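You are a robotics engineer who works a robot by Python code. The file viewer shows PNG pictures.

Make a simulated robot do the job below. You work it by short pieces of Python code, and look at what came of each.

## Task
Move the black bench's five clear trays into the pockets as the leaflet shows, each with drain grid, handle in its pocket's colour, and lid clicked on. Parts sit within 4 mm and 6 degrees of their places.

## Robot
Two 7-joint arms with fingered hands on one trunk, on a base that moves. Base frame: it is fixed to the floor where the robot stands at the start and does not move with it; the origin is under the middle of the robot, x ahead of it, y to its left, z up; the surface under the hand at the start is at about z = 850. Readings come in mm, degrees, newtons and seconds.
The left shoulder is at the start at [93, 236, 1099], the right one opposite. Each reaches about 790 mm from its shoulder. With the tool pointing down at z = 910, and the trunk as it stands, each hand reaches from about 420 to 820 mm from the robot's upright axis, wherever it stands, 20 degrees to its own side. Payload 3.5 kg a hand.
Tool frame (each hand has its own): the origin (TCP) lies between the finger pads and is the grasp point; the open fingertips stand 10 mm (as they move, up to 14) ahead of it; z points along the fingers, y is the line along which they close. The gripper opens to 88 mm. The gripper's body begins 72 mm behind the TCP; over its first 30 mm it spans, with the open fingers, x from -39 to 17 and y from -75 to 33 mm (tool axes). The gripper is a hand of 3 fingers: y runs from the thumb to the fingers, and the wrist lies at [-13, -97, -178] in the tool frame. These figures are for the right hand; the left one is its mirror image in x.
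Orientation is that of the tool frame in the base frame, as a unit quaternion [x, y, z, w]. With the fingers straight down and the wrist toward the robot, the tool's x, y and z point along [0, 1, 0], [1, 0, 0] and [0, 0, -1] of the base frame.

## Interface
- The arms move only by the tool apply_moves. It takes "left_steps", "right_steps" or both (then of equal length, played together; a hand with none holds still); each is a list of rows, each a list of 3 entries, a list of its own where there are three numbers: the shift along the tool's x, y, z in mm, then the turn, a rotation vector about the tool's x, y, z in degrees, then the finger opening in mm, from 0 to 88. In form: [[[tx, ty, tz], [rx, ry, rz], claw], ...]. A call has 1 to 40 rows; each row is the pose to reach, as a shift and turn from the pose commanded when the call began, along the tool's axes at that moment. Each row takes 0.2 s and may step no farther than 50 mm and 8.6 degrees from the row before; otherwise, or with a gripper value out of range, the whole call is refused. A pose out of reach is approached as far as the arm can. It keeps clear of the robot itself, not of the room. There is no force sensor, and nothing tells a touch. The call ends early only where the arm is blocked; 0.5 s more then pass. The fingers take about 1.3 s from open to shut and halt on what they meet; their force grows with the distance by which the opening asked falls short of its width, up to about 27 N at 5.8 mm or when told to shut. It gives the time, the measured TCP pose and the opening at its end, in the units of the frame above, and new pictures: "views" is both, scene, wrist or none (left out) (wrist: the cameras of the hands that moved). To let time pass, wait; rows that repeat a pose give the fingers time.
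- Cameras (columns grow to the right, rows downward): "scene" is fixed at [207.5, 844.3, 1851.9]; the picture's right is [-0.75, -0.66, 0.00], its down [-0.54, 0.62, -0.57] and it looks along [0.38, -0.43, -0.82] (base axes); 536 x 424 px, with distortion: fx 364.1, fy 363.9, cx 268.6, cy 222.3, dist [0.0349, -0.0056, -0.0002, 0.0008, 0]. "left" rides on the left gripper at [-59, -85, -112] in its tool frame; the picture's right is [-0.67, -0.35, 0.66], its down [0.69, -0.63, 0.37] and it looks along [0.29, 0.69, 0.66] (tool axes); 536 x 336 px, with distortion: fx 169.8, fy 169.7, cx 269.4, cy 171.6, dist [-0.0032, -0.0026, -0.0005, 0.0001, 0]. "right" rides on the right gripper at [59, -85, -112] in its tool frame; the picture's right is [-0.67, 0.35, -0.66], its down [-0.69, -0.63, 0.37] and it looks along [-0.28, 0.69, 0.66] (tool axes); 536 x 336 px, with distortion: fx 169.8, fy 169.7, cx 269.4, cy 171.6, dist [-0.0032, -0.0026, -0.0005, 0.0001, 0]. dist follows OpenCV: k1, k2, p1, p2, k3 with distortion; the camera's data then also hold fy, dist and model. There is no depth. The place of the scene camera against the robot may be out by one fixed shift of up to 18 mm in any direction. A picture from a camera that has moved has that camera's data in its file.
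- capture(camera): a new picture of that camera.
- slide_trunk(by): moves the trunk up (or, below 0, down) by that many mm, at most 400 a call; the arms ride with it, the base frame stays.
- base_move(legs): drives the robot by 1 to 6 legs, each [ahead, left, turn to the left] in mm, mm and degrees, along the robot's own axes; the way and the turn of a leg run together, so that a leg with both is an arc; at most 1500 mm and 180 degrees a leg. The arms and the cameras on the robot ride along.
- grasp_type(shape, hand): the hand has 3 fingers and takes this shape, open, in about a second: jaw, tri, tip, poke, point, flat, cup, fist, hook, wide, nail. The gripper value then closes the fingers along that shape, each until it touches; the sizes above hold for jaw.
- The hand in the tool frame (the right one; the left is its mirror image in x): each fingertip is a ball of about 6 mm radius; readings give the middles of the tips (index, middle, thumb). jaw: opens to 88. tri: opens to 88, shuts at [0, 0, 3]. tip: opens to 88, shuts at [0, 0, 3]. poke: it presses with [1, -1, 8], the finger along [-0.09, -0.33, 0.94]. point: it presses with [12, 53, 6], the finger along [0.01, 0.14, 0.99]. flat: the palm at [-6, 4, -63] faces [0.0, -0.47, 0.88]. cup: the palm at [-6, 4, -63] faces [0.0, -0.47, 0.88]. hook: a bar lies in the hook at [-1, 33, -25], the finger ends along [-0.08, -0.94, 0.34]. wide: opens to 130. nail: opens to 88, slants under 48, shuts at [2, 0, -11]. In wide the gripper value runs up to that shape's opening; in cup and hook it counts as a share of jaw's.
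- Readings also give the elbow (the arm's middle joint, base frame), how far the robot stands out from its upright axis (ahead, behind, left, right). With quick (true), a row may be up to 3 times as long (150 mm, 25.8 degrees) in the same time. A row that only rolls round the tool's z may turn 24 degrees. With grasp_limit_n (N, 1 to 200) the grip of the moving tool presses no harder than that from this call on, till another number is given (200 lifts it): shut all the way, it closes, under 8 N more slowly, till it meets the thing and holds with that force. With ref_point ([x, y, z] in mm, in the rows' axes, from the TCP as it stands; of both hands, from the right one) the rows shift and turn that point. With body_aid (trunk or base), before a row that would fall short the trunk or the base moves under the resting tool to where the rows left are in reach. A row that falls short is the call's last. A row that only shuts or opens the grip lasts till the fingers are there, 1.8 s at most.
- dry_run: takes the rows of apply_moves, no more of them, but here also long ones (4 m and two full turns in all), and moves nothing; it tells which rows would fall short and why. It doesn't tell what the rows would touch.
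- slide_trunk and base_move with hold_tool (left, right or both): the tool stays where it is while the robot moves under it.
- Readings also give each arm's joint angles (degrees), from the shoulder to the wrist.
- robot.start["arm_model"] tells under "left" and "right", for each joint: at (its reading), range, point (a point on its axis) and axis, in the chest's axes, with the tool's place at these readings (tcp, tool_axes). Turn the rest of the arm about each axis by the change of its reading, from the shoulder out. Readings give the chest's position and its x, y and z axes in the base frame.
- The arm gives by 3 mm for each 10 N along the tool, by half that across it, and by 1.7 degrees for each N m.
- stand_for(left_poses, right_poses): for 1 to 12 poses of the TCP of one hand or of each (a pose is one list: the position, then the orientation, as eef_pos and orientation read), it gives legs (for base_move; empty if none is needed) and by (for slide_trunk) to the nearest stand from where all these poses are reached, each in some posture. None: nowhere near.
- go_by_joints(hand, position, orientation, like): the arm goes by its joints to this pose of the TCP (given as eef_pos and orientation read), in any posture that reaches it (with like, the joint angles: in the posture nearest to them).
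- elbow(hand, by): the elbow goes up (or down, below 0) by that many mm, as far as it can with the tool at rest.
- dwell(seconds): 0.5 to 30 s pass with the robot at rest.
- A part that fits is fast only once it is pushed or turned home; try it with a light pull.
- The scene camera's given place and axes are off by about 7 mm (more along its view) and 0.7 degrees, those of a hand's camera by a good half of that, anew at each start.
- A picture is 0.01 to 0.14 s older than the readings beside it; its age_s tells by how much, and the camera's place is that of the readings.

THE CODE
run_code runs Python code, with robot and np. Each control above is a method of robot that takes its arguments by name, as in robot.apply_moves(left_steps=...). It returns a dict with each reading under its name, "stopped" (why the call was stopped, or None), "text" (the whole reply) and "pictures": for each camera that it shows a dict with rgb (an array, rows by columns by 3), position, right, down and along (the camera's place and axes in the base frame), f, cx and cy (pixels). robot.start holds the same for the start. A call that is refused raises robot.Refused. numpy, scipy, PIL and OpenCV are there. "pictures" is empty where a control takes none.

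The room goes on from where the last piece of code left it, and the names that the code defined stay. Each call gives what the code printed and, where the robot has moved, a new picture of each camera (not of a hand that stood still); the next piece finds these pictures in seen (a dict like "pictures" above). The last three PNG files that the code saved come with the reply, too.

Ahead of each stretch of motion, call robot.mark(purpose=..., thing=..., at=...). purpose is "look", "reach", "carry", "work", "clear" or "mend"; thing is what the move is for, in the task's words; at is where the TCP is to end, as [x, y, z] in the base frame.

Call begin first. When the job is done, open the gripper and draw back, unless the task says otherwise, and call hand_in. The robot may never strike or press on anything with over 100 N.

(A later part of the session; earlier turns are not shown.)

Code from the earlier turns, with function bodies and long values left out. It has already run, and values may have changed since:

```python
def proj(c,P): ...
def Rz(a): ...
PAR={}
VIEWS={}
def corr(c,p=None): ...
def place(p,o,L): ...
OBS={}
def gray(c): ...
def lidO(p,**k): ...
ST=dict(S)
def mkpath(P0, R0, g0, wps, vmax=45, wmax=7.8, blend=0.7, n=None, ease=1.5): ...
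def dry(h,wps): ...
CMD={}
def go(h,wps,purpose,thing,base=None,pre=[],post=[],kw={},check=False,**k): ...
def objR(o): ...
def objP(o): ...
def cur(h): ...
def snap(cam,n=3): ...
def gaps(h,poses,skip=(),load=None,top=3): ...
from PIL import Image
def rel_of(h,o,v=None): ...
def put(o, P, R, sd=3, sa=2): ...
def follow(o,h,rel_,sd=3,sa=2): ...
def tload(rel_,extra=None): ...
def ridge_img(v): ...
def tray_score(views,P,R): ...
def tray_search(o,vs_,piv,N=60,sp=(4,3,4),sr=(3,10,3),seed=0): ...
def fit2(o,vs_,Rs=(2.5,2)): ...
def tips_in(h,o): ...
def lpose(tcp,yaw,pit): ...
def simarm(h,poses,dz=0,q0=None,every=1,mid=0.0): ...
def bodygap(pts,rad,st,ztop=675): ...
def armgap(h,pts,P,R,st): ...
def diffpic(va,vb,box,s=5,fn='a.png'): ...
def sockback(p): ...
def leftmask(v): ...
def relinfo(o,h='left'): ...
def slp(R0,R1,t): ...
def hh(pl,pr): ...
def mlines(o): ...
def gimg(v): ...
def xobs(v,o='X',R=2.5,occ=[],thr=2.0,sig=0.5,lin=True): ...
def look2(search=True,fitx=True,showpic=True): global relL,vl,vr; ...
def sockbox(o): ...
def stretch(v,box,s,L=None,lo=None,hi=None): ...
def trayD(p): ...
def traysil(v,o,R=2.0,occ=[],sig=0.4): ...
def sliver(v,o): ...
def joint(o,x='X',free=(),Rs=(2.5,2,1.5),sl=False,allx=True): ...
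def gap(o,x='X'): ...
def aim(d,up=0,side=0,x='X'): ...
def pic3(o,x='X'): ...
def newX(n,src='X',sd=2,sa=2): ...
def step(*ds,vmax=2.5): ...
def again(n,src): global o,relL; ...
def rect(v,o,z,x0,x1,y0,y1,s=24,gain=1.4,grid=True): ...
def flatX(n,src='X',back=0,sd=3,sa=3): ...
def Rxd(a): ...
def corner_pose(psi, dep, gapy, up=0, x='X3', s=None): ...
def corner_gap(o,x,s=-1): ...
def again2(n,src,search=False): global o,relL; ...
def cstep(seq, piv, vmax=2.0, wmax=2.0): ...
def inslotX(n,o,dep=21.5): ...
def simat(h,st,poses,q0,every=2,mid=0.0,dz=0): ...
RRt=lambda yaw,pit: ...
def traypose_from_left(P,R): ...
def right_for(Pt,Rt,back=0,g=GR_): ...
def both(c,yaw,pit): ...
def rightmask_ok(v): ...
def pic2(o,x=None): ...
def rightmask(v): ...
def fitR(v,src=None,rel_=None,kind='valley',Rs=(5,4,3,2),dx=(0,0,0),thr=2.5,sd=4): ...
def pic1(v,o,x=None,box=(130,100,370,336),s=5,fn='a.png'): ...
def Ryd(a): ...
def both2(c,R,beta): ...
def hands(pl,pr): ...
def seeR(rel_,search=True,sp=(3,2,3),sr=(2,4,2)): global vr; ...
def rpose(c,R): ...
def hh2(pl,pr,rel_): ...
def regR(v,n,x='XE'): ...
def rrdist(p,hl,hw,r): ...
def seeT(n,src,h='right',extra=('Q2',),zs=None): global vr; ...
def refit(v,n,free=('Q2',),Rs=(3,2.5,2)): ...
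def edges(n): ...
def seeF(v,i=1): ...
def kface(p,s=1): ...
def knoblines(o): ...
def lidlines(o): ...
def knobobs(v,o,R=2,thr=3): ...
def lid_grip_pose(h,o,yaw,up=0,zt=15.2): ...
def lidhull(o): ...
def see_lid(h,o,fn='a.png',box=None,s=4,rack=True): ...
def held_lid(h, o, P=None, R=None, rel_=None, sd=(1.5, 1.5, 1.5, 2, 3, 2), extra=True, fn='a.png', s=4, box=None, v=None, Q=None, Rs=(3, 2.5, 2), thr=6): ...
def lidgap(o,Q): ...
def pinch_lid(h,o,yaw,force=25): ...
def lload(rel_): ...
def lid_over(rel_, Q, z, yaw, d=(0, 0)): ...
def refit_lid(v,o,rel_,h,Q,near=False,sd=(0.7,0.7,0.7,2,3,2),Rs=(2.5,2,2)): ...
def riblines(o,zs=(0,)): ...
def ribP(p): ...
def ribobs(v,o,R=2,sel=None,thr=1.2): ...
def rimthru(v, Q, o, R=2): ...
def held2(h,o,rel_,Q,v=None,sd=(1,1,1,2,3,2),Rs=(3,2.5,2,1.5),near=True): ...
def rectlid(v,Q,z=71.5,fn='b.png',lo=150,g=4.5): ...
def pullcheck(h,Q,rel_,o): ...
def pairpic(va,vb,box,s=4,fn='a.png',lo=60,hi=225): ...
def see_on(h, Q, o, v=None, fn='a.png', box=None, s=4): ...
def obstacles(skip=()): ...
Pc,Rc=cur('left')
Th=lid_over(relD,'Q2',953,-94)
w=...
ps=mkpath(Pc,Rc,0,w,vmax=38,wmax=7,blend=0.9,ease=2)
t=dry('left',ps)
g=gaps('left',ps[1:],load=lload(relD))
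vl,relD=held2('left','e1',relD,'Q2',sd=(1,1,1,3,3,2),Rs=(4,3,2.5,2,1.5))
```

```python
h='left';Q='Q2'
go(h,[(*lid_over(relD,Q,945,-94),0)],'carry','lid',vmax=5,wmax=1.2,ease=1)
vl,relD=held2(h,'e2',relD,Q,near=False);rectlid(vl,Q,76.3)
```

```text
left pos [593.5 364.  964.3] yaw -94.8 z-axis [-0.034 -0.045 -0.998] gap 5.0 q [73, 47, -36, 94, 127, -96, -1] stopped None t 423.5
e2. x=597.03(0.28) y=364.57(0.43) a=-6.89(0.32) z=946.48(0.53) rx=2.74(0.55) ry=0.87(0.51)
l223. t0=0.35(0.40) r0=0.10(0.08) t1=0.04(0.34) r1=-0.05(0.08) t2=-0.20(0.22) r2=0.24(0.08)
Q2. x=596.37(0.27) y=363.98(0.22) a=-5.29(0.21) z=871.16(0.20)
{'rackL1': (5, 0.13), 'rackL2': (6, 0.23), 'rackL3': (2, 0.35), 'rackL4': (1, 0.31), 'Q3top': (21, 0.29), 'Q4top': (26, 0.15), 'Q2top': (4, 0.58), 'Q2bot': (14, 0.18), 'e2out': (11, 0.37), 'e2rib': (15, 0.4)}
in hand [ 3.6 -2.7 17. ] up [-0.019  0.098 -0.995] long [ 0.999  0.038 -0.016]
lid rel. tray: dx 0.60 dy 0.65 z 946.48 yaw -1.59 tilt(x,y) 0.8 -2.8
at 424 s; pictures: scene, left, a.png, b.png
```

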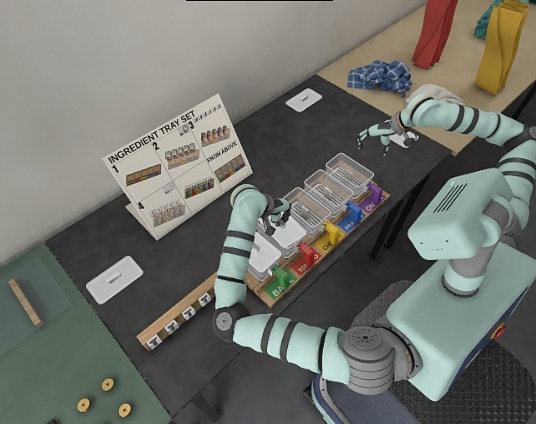

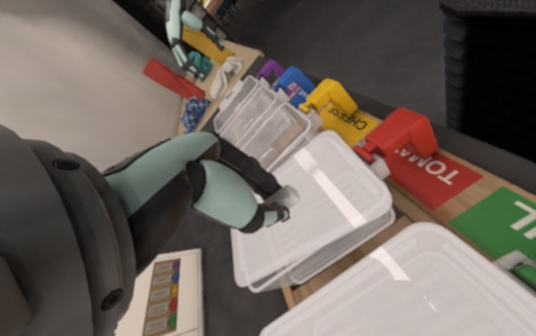

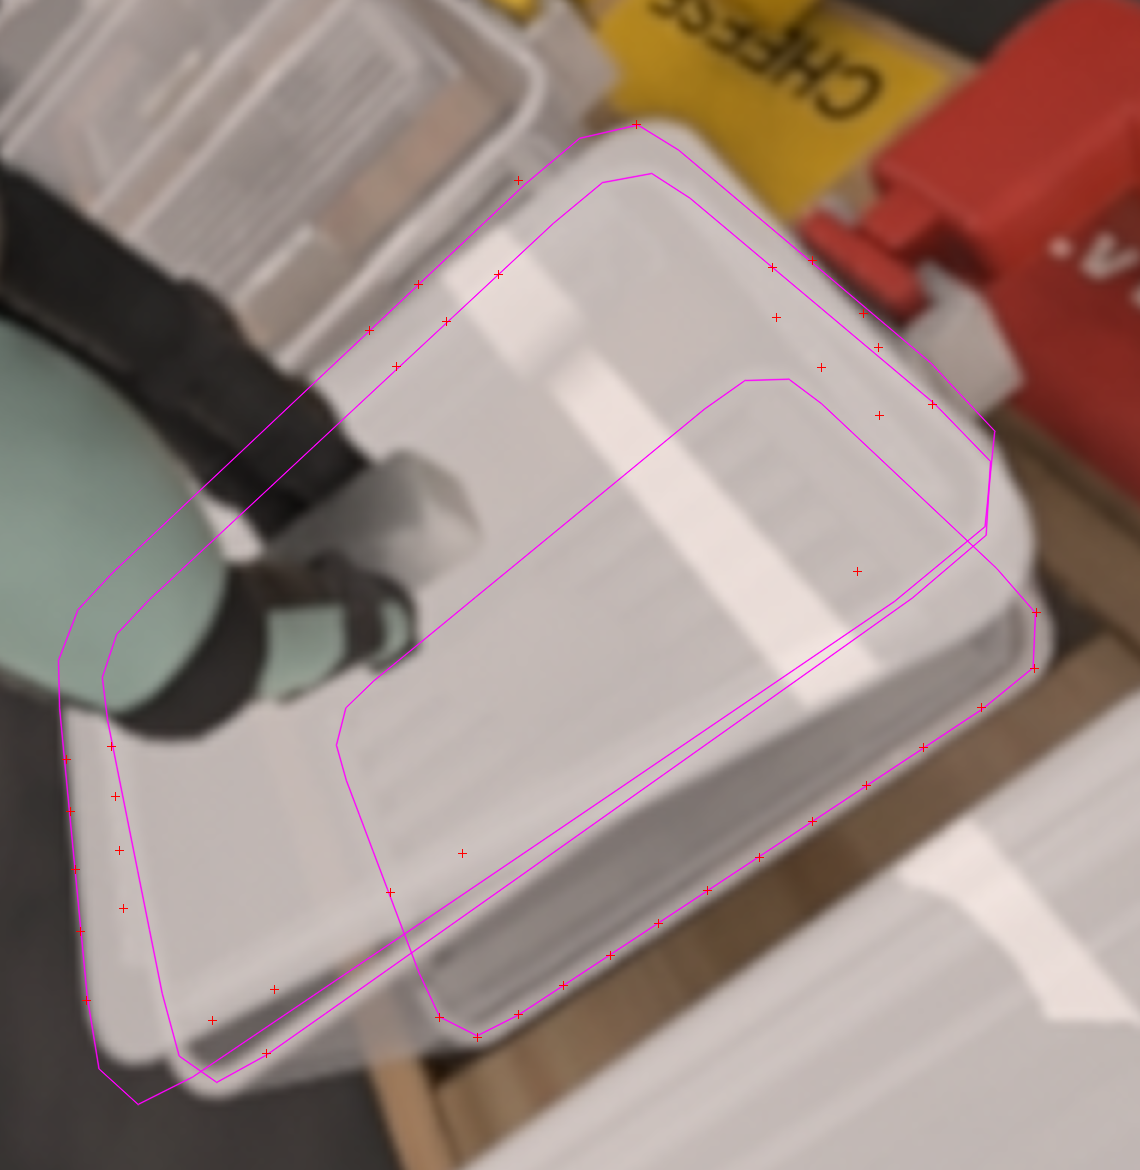

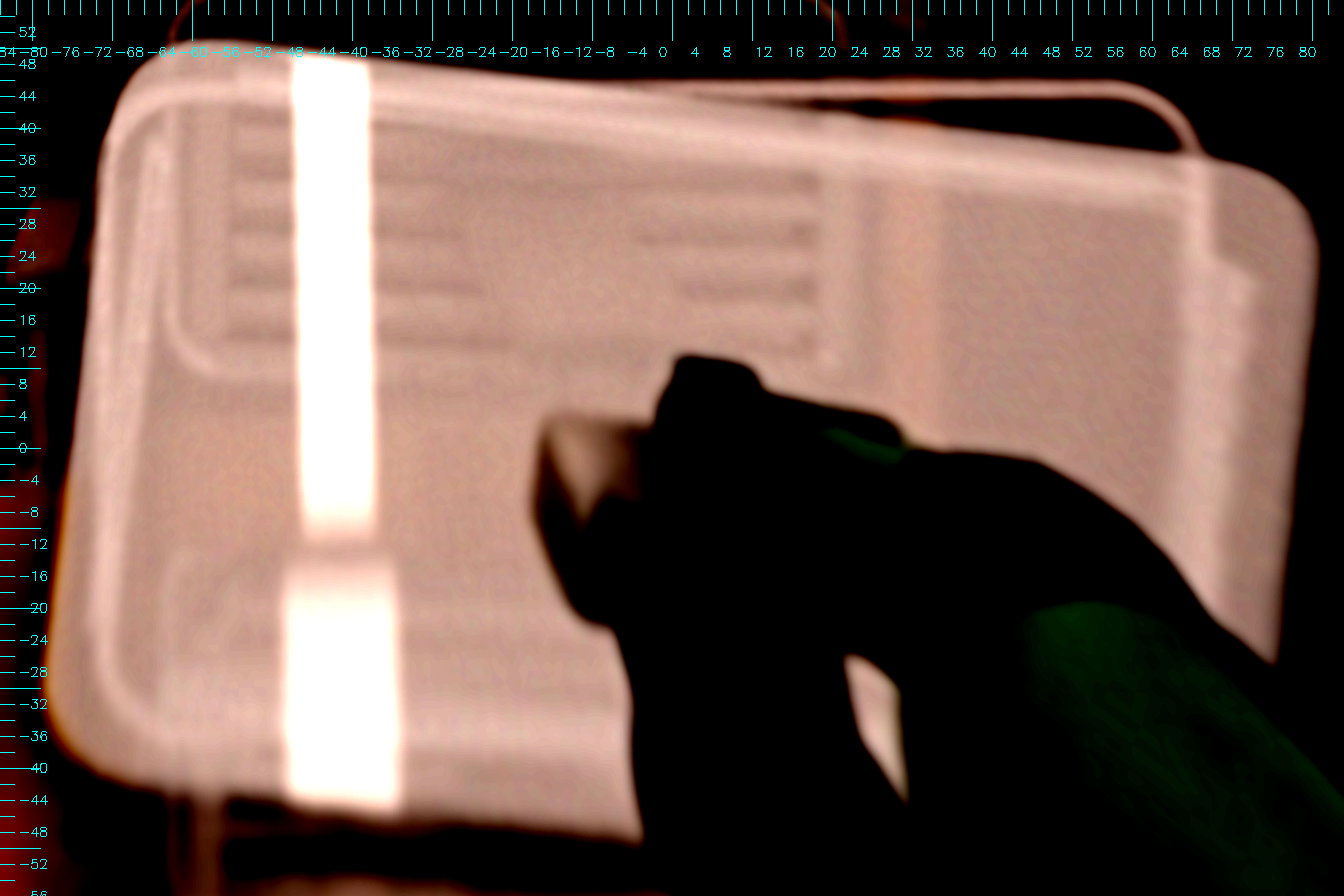

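```python
for k in [k for k in OBS if k[0]==vl]: OBS.pop(k)
P_,R_c=objP('e2'),objR('e2')
put('e3',np.r_[place(PAR,Q,[2,0,0])[:2],946.3],Rz(PAR[Q+'.a']-5.5),2,2)
r0=rel_of(h,'e3')
vl,relD2=held2(h,'e3',r0,Q,v=vl,sd=(2,2,1.5,3,3,3),Rs=(4,3,2.5,2,1.5),near=True)
print(ST['left_fingertips']);tips_in(h,'e3')
```

```text
e3. x=596.66(0.23) y=364.49(0.35) a=-12.11(0.23) z=945.96(0.48) rx=-0.18(0.49) ry=0.50(0.47)
l223. t0=0.30(0.40) r0=0.08(0.08) t1=0.15(0.36) r1=-0.06(0.09) t2=-0.14(0.23) r2=0.25(0.08)
Q2. x=596.31(0.39) y=363.99(0.22) a=-5.35(0.21) z=871.18(0.20)
{'rackL1': (5, 0.13), 'rackL2': (6, 0.23), 'rackL3': (2, 0.34), 'rackL4': (1, 0.29), 'Q3top': (21, 0.24), 'Q4top': (26, 0.15), 'Q2top': (5, 0.67), 'Q2bot': (14, 0.16), 'e3out': (30, 0.49), 'e3rib': (22, 0.84)}
in hand [ 3.2 -2.7 17.4] up [-0.024  0.048 -0.999] long [ 0.992  0.129 -0.018]
lid rel. tray: dx 0.31 dy 0.54 z 945.96 yaw -6.76 tilt(x,y) 0.5 0.1
[[-4.3, 6.0, 4.2], [7.5, 8.3, 3.0], [1.3, -13.5, 1.8]]
left [[-6.1, -8.9, 13.8], [5.9, -9.6, 14.8], [-3.1, 11.3, 15.2]]
at 424 s; pictures: a.png
```

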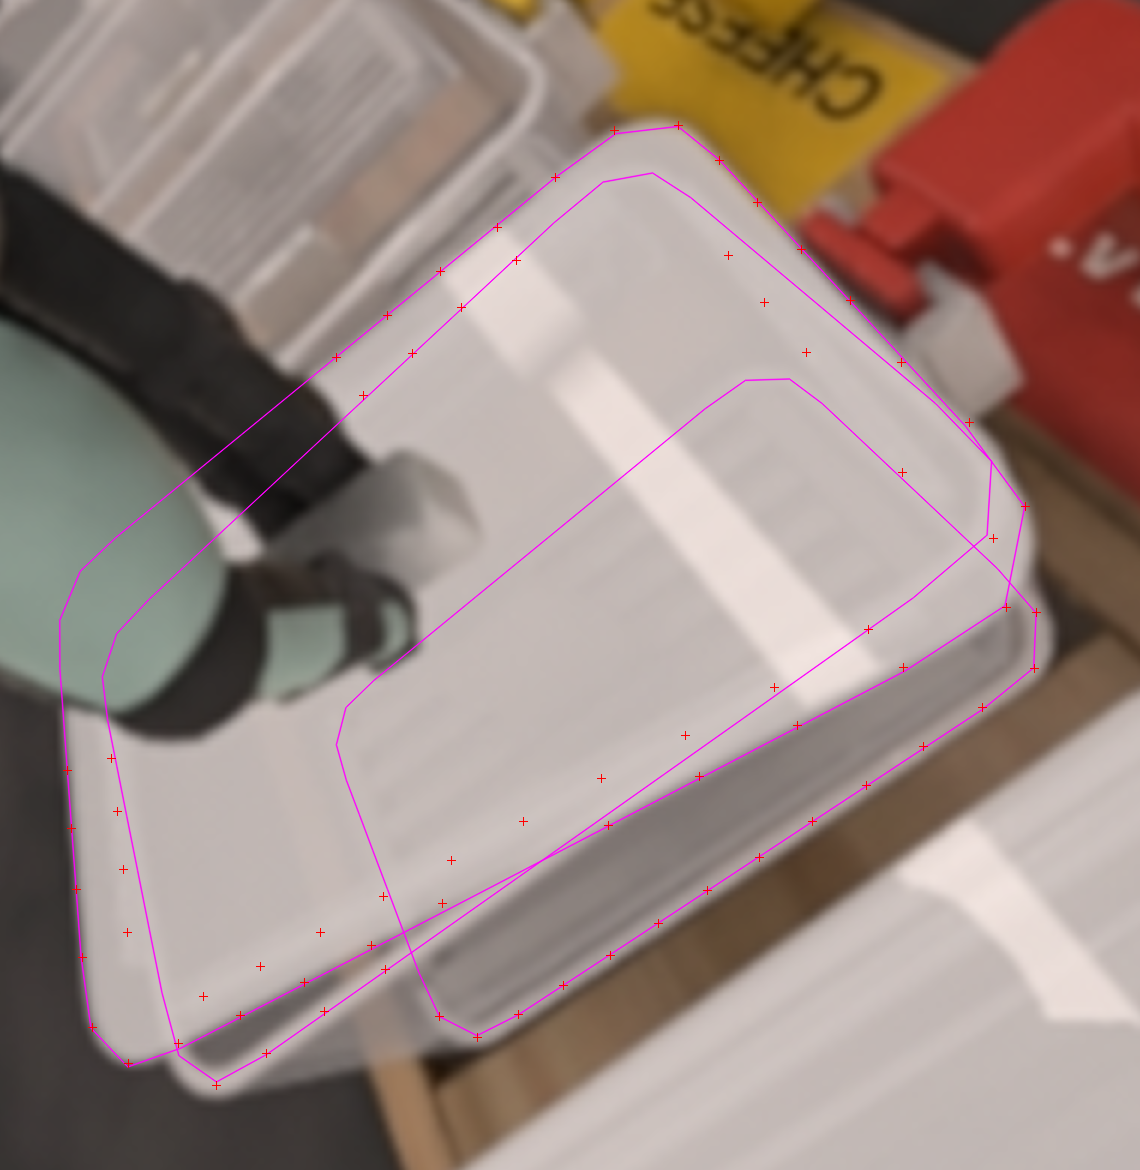

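```python
relD=relD2
Pw,Rw=lid_over(relD,Q,943.8,-90)
print(Pw.round(1),np.degrees(np.arctan2(Rw[1,1],Rw[0,1])))
go(h,[(Pw,Rw,0)],'carry','lid',vmax=4,wmax=2.0,ease=1)
print(ST['left_fingertips'])
vl,relD=held2(h,'e4',relD,Q,sd=(1.5,1.5,1,3,3,2),Rs=(4,3,2.5,2,1.5),near=True);rectlid(vl,Q,75.3)
```

```text
[593.5 362.1 961.4] -87.93341449962291
left pos [592.5 362.4 963.6] yaw -88.1 z-axis [-0.015 -0.052 -0.999] gap 4.3 q [72, 48, -36, 99, 120, -92, 6] stopped None t 425.0
[[-4.9, 6.5, 4.0], [8.1, 6.9, 3.3], [-1.9, -12.9, 2.0]]
e4. x=595.89(0.25) y=364.94(0.38) a=-5.52(0.33) z=944.38(0.57) rx=-0.64(0.65) ry=-0.06(0.59)
l224. t0=-0.15(0.38) r0=0.11(0.08) t1=-0.19(0.34) r1=0.05(0.08) t2=0.27(0.21) r2=0.19(0.08)
Q2. x=596.77(0.29) y=364.07(0.22) a=-5.35(0.23) z=871.13(0.20)
{'rackL1': (4, 0.2), 'rackL2': (6, 0.19), 'rackL3': (3, 0.87), 'rackL4': (1, 0.52), 'rackL5': (1, 1.3), 'Q3top': (23, 0.33), 'Q4top': (33, 0.12), 'Q2bot': (14, 0.15), 'e4out': (11, 0.41), 'e4rib': (14, 0.35), 'Q2top': (4, 0.97)}
in hand [ 3.8 -3.8 17.1] up [-0.017  0.041 -0.999] long [ 0.991  0.133 -0.011]
lid rel. tray: dx -0.95 dy 0.79 z 944.38 yaw -0.17 tilt(x,y) -0.1 0.6
at 425 s; pictures: scene, left, a.png, b.png
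```

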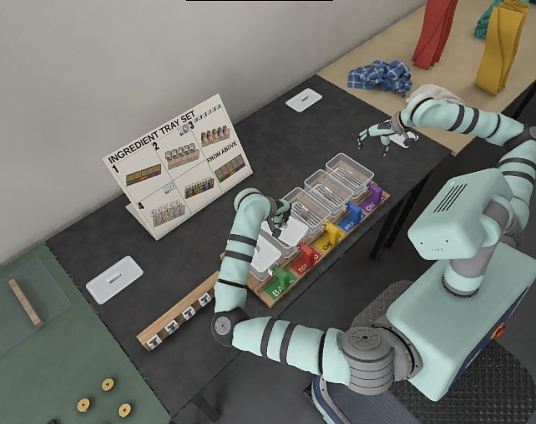

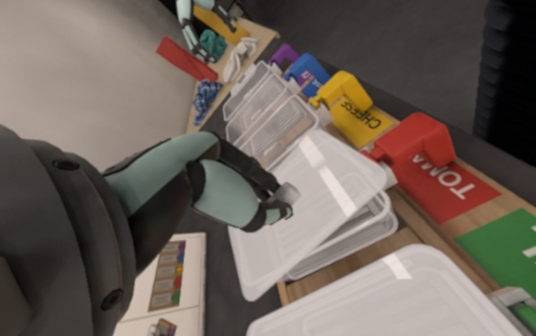

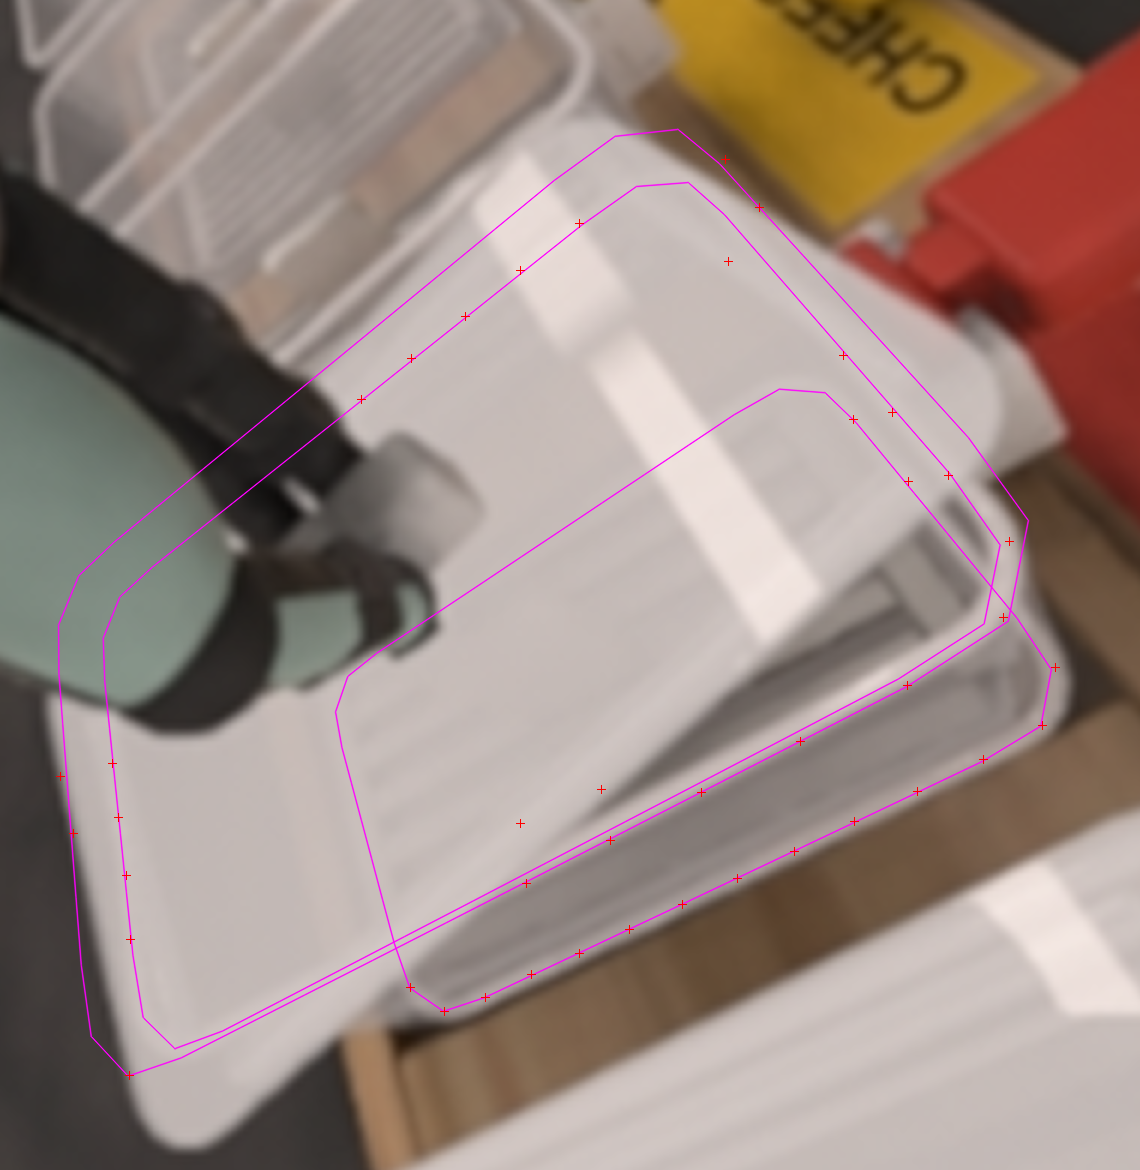

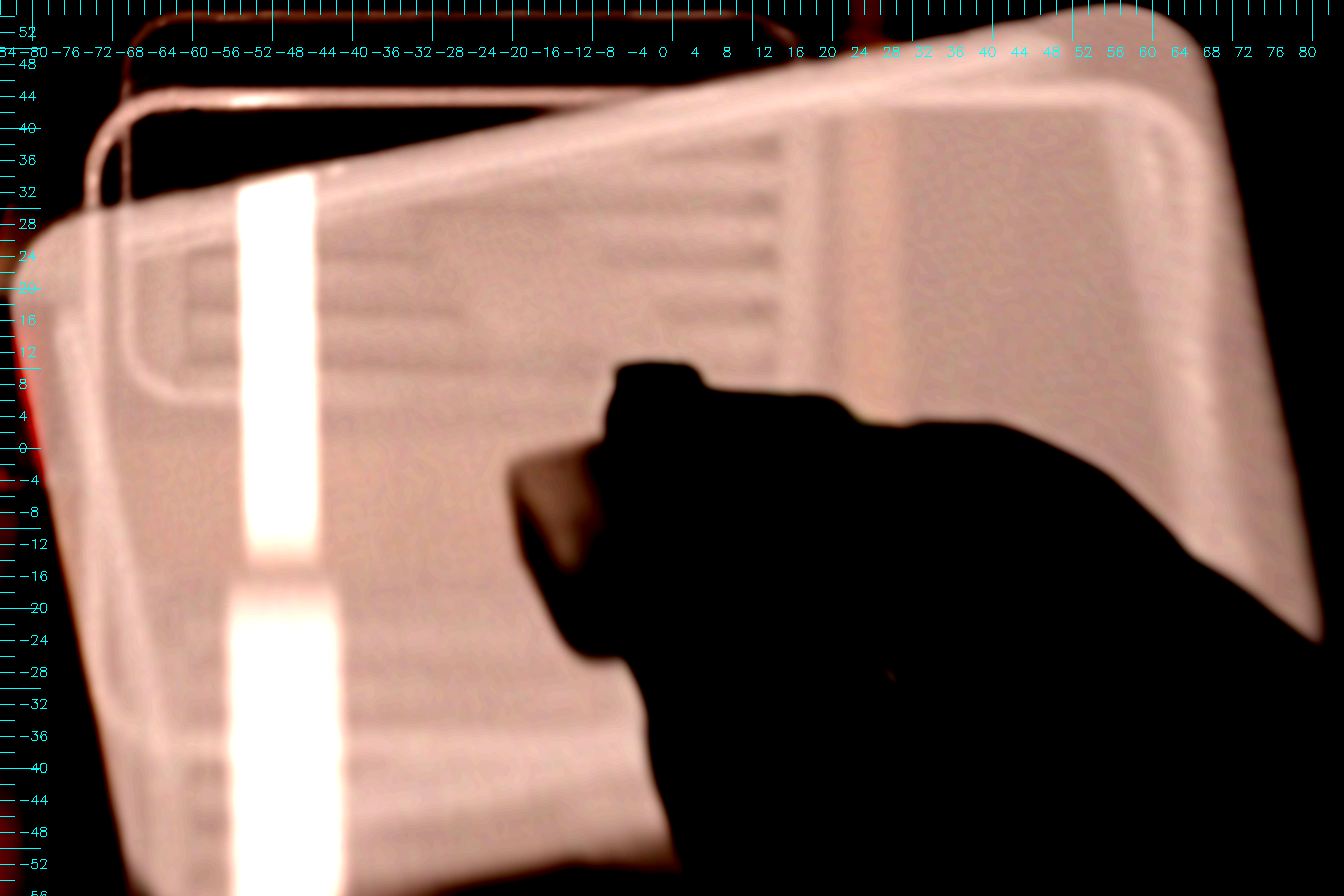

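```python
import time
ims=[]
for i in range(4):
    r=robot.capture(camera='left')
    print({k:r[k] for k in r if k in ('clock','left_fingertips','left_finger_gap')})
    ims.append(r['pictures']['left']['rgb'][110:305,220:410]);time.sleep(0.4)
Image.fromarray(np.hstack(ims)).resize((190*4*2,195*2),Image.BICUBIC).save('a.png')
print(r['text'][:1500])
```

```text
{}
{}
{}
{}
taken
at 425 s; pictures: a.png
```

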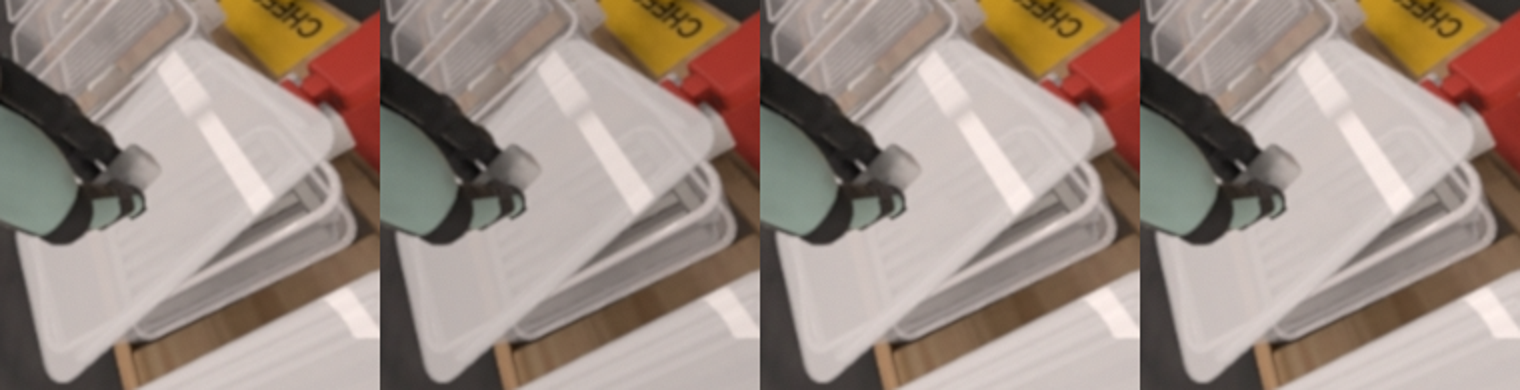

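```python
for k in [k for k in OBS if k[0]==vl]: OBS.pop(k)
put('e5',np.r_[place(PAR,Q,[0,0,0])[:2],944.3],Rz(PAR[Q+'.a']+12),2,2)
r0=rel_of(h,'e5')
vl,relD2=held2(h,'e5',r0,Q,v=vl,sd=(2,2,1.5,3,3,3),Rs=(5,4,3,2.5,2,1.5),near=True)
tips_in(h,'e5')
for n in range(205,226):
    v=f'l{n}'
    if v in VIEWS: print(v,VIEWS[v]['tips'].tolist(), np.round(VIEWS[v]['tool'][0],1))
```

```text
e5. x=594.12(0.25) y=364.17(0.33) a=6.85(0.23) z=943.80(0.40) rx=0.02(0.38) ry=-1.00(0.43)
l224. t0=-0.26(0.38) r0=0.04(0.08) t1=0.16(0.34) r1=0.02(0.08) t2=0.40(0.22) r2=0.24(0.08)
Q2. x=596.05(0.28) y=364.03(0.22) a=-5.29(0.18) z=871.19(0.19)
{'rackL1': (4, 0.13), 'rackL2': (6, 0.17), 'rackL3': (3, 0.77), 'rackL4': (1, 0.34), 'rackL5': (1, 1.49), 'Q3top': (19, 0.25), 'Q4top': (33, 0.16), 'Q2top': (9, 0.92), 'Q2bot': (16, 0.18), 'e5out': (30, 0.32), 'e5rib': (20, 0.66)}
in hand [ 1.9 -3.1 17.6] up [-0.036  0.054 -0.998] long [ 0.996 -0.082 -0.04 ]
lid rel. tray: dx -1.94 dy -0.04 z 943.80 yaw 12.15 tilt(x,y) -1.0 -0.2
left [[-7.1, -8.3, 14.3], [5.9, -9.8, 14.6], [-2.4, 10.8, 15.1]]
l205 [[-4.9, 4.0, 4.1], [8.2, 5.8, 2.6], [-0.8, -7.9, 2.9]] [600.2 473.9 924.9]
l206 [[-7.0, 17.1, 4.5], [8.7, 16.7, 3.3], [0.2, -18.0, 2.4]] [600.7 472.5 920. ]
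l207 [[-7.0, 17.1, 4.5], [8.7, 16.7, 3.3], [0.2, -18.0, 2.4]] [ 608.9  495.8 1025.9]
l208 [[-5.5, 23.8, 3.0], [8.7, 24.4, 2.8], [-0.2, -23.7, 2.3]] [769.7 505.6 920.9]
l209 [[-4.4, 10.5, 3.1], [8.5, 10.7, 2.6], [-0.5, -11.0, 2.7]] [770.7 505.6 872.9]
l210 [[-4.3, 9.8, 2.8], [8.5, 10.7, 2.6], [0.1, -10.1, 2.0]] [601.5 473.8 976.3]
l211 [[-4.8, 9.2, 2.6], [8.5, 10.7, 2.6], [1.5, -11.6, 1.8]] [601.5 473.6 959.5]
l214 [[-4.8, 9.2, 2.6], [8.5, 10.7, 2.6], [1.5, -11.6, 1.8]] [601.9 473.4 972.8]
l215 [[-4.8, 9.2, 2.6], [8.5, 10.7, 2.6], [1.5, -11.6, 1.8]] [601.6 473.9 963.1]
l216 [[-4.8, 9.2, 2.6], [8.5, 10.7, 2.6], [1.5, -11.6, 1.8]] [601.5 474.1 956.9]
l217 [[-4.8, 9.2, 2.6], [9.1, 10.0, 2.1], [1.5, -11.6, 1.8]] [601.6 472.9 955. ]
l218 [[-4.8, 9.2, 2.6], [10.2, 9.2, 2.8], [0.0, -10.7, 1.9]] [603.2 474.5 958.6]
l219 [[-5.3, 20.3, 3.1], [9.5, 21.1, 2.5], [-0.4, -21.5, 2.4]] [601.6 473.  954.2]
l220 [[-4.9, 23.2, 3.0], [9.3, 23.3, 3.6], [0.2, -25.3, 2.0]] [760.9 801.2 922.3]
l221 [[-5.2, 6.3, 3.2], [9.8, 8.8, 2.9], [-0.2, -12.5, 1.9]] [759.4 800.6 871.4]
l222 [[-4.6, 6.1, 2.8], [9.8, 8.8, 2.9], [1.5, -12.9, 1.4]] [592.5 361.6 968.9]
l223 [[-4.3, 6.0, 4.2], [7.5, 8.3, 3.0], [1.3, -13.5, 1.8]] [593.5 364.  964.3]
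l224 [[-4.9, 6.5, 4.0], [8.1, 6.9, 3.3], [-1.9, -12.9, 2.0]] [592.5 362.4 963.6]
at 425 s; pictures: a.png
```

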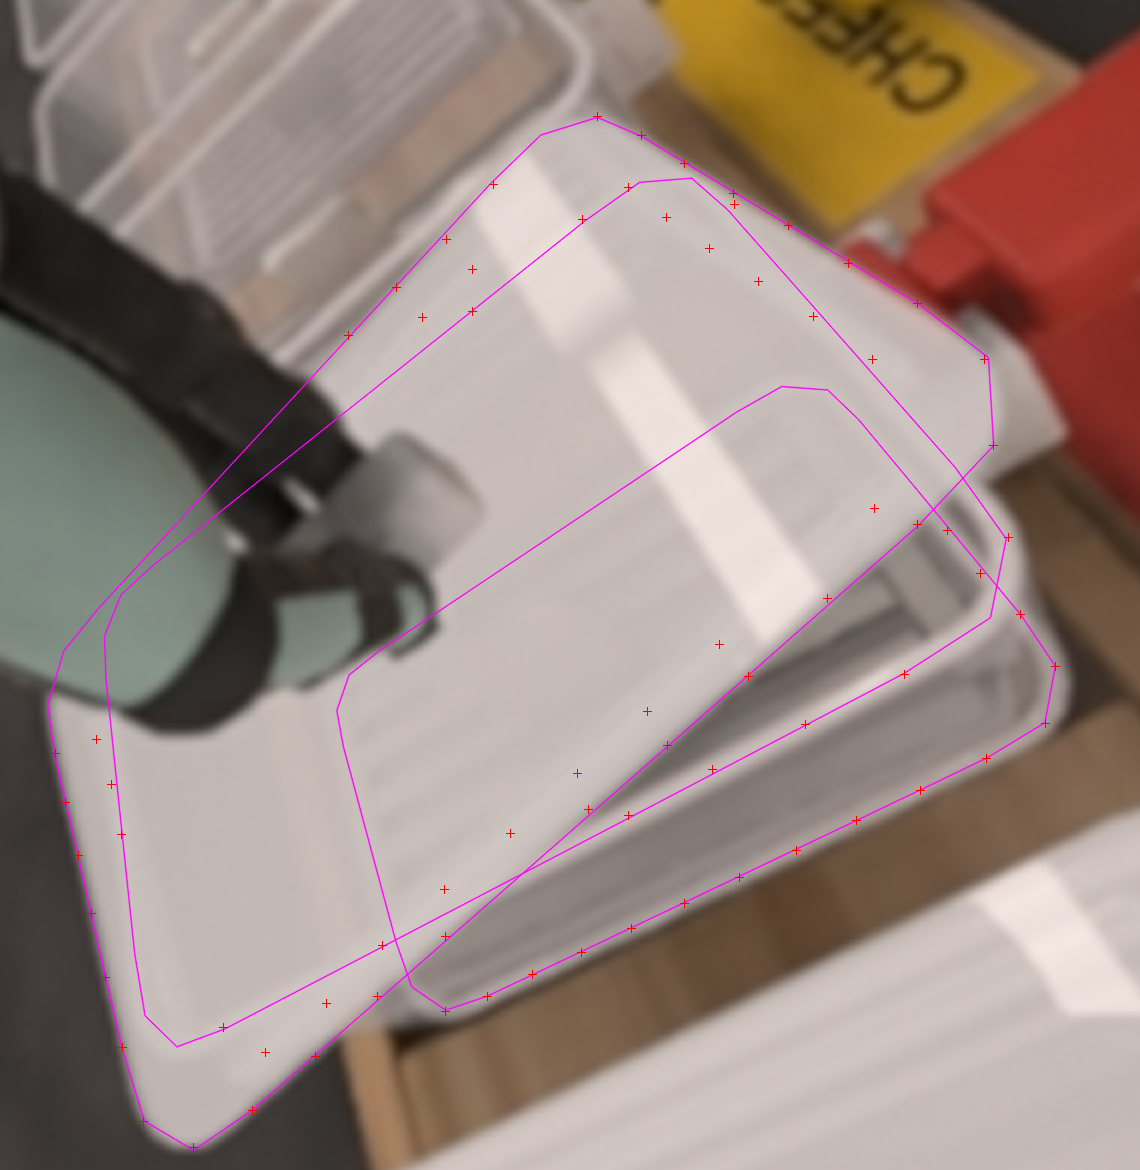

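```python
def refit(h,o,rel_,Q,v=None,span=(-14,14)):
    # coarse search over the lid's yaw in the pinch, then the fine fit
    v=v or snap(h,8);follow(o,h,rel_);P0_,R0_=objP(o).copy(),objR(o).copy();c=corr(v);g=gray(VIEWS[v]);best=[]
    from scipy.ndimage import map_coordinates as mc
    O=lidO(PAR);O=np.vstack([O,O[:1]]);O=np.vstack([O[:-1]+(O[1:]-O[:-1])*t for t in (0,.33,.66)])
    for da in np.arange(span[0],span[1]+.1,0.5):
        for dx in (-2,0,2):
            R_=Rz(da)@R0_;W=lambda s_:P0_+R0_[:,0]*dx+(O*[1+s_/75,1+s_/46,1])@R_.T
            ui,uo=proj(c,W(-1.5)),proj(c,W(1.5));d=mc(g,ui[:,::-1].T,order=1)-mc(g,uo[:,::-1].T,order=1)
            best.append((np.clip(d,0,25).mean(),da,dx))
    best.sort(reverse=True);print('coarse',np.round(best[0],1));_,da,dx=best[0]
    put(o,P0_+R0_[:,0]*dx,Rz(da)@R0_,2,2)
    return held2(h,o,rel_of(h,o),Q,v=v,sd=(1.5,1.5,1.2,2,3,2),Rs=(4,3,2.5,2,1.5))
relD=relD2
relN=(np.array([2.7,-2.9,17.5]),Rz(4.7+0.7)@relD[1]);print(relN[1][:,0])
Pw,Rw=lid_over(relN,Q,944.5,-94)
print(Pw.round(1),np.degrees(np.arctan2(Rw[1,1],Rw[0,1])))
go(h,[(Pw,Rw,0)],'carry','lid',vmax=4,wmax=1.5,ease=1,kw=dict(grasp_limit_n=10))
print(ST['left_fingertips'])
vl,relD=refit(h,'e6',relN,Q);rectlid(vl,Q,75.8)
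```

```text
[ 0.99912413  0.01180384 -0.04014516]
[593.9 362.2 962.2] -94.61429961922451
left pos [594.7 363.3 963.3] yaw -94.6 z-axis [-0.046 -0.04  -0.998] gap 6.7 q [74, 47, -37, 94, 127, -96, -1] stopped None t 426.8
[[-6.4, 7.0, 3.3], [9.1, 9.4, 2.2], [-0.5, -13.4, 2.4]]
coarse [19.3 -4.   0. ]
e6. x=596.33(0.23) y=364.76(0.32) a=-7.23(0.22) z=944.02(0.42) rx=0.79(0.45) ry=-0.64(0.43)
l225. t0=0.55(0.40) r0=-0.03(0.08) t1=-0.18(0.36) r1=-0.12(0.09) t2=-0.55(0.22) r2=0.22(0.08)
Q2. x=596.31(0.39) y=364.05(0.22) a=-5.16(0.23) z=871.18(0.19)
{'rackL1': (5, 0.19), 'rackL2': (6, 0.19), 'rackL3': (2, 0.47), 'rackL4': (1, 0.31), 'Q3top': (22, 0.24), 'Q4top': (26, 0.2), 'Q2top': (1, 0.46), 'Q2bot': (14, 0.13), 'e6out': (26, 0.42), 'e6rib': (23, 0.45)}
in hand [ 2.7 -3.3 17.7] up [-0.054  0.056 -0.997] long [ 0.997  0.049 -0.051]
lid rel. tray: dx -0.04 dy 0.71 z 944.02 yaw -2.07 tilt(x,y) -0.7 -0.8
at 427 s; pictures: scene, left, a.png, b.png
```

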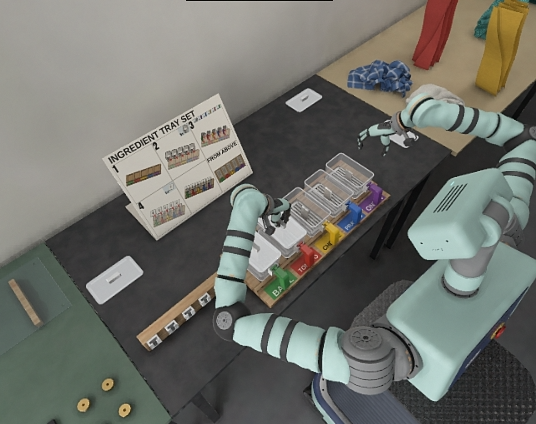

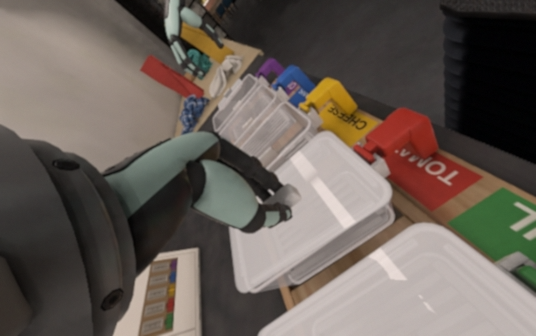

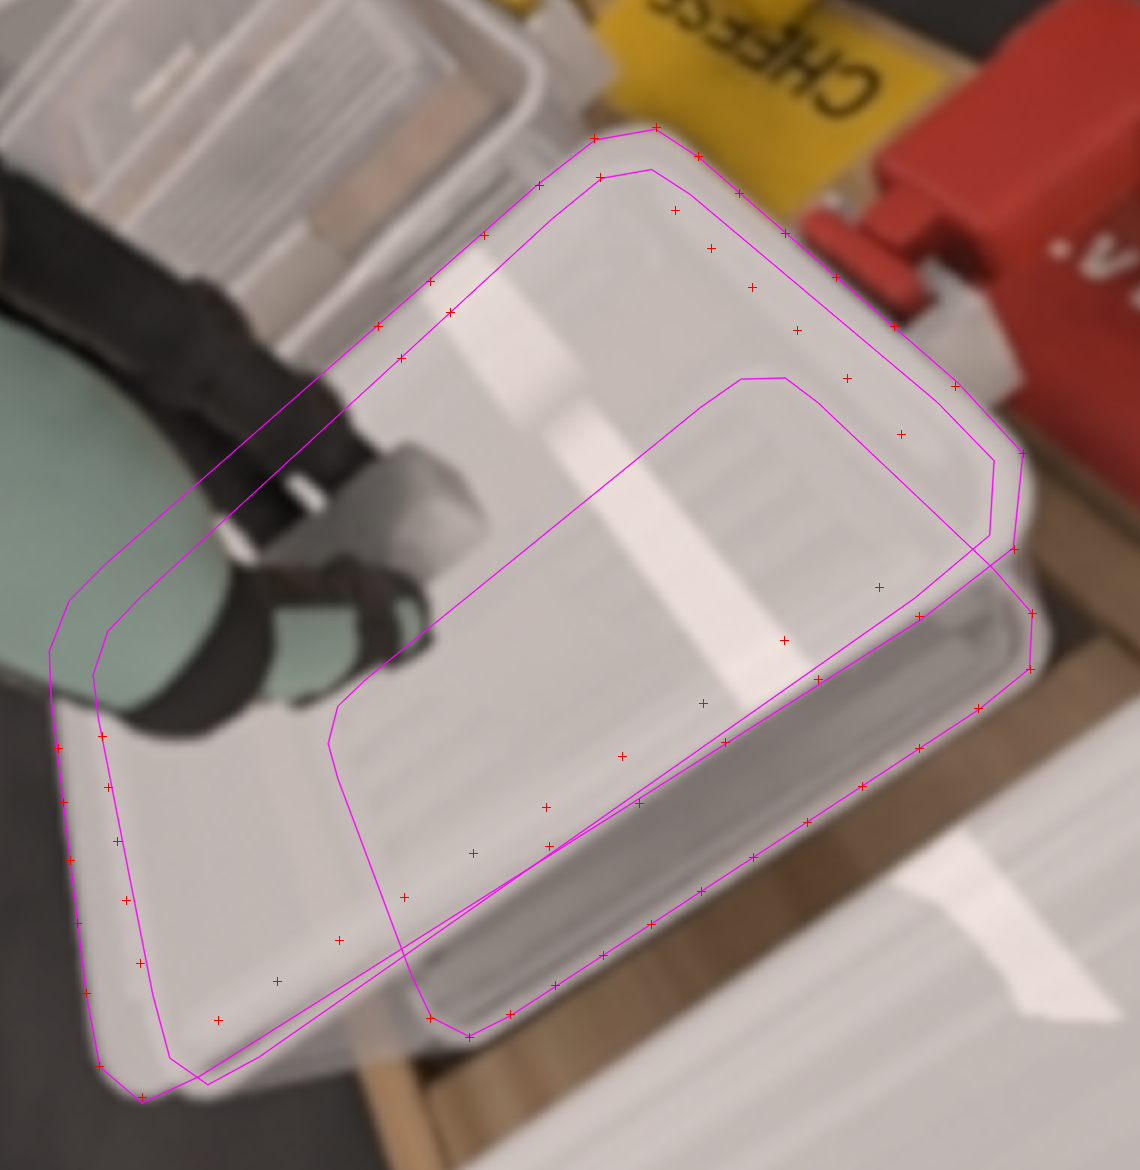

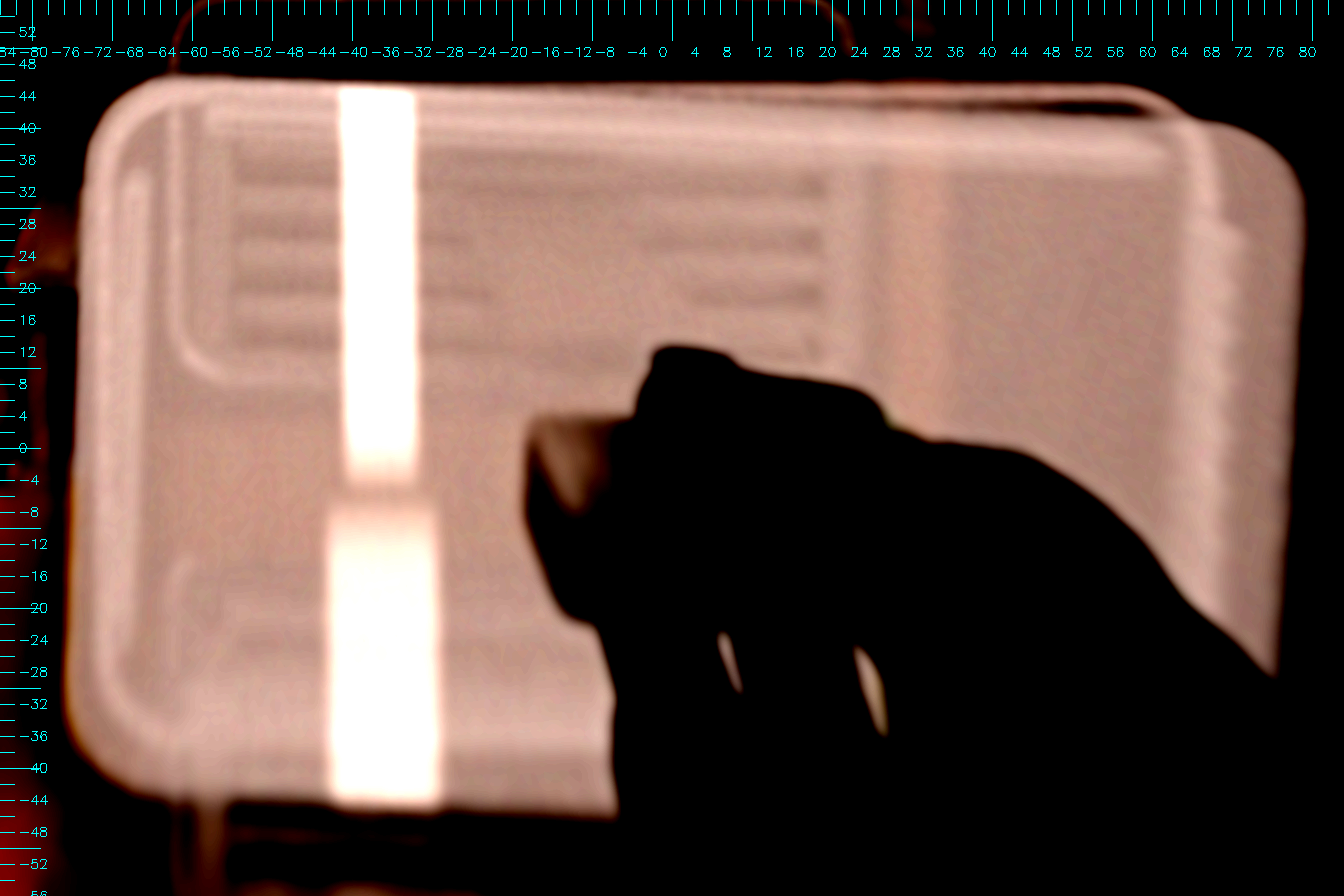

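```python
Pw,Rw=lid_over(relD,Q,942.6,-94)
go(h,[(Pw,Rw,0)],'carry','lid',vmax=3,wmax=1.0,ease=1)
print(ST['left_fingertips'])
vl,relD=refit(h,'e7',relD,Q);rectlid(vl,Q,74)
```

```text
left pos [593.3 361.1 960.5] yaw -92.8 z-axis [-0.055 -0.053 -0.997] gap 6.6 q [73, 47, -37, 94, 126, -95, 1] stopped None t 428.1
[[-6.4, 7.0, 3.3], [10.2, 8.0, 2.9], [-0.8, -13.8, 1.7]]
coarse [19.8  0.   0. ]
e7. x=596.02(0.24) y=363.98(0.32) a=-3.37(0.23) z=942.88(0.40) rx=-0.47(0.47) ry=-0.75(0.46)
l226. t0=-0.30(0.40) r0=0.12(0.08) t1=0.79(0.35) r1=0.08(0.09) t2=0.32(0.21) r2=0.15(0.08)
Q2. x=596.16(0.31) y=364.15(0.22) a=-5.17(0.23) z=871.19(0.19)
{'rackL1': (5, 0.09), 'rackL2': (6, 0.28), 'rackL3': (2, 0.32), 'rackL4': (1, 0.45), 'Q3top': (22, 0.37), 'Q4top': (28, 0.16), 'Q2top': (1, 0.32), 'Q2bot': (15, 0.27), 'e7out': (25, 0.4), 'e7rib': (23, 0.22)}
in hand [ 2.6 -3.3 17.5] up [-0.064  0.047 -0.997] long [ 0.998  0.016 -0.064]
lid rel. tray: dx -0.12 dy -0.19 z 942.88 yaw 1.80 tilt(x,y) -0.8 0.4
at 428 s; pictures: scene, a.png, b.png
```

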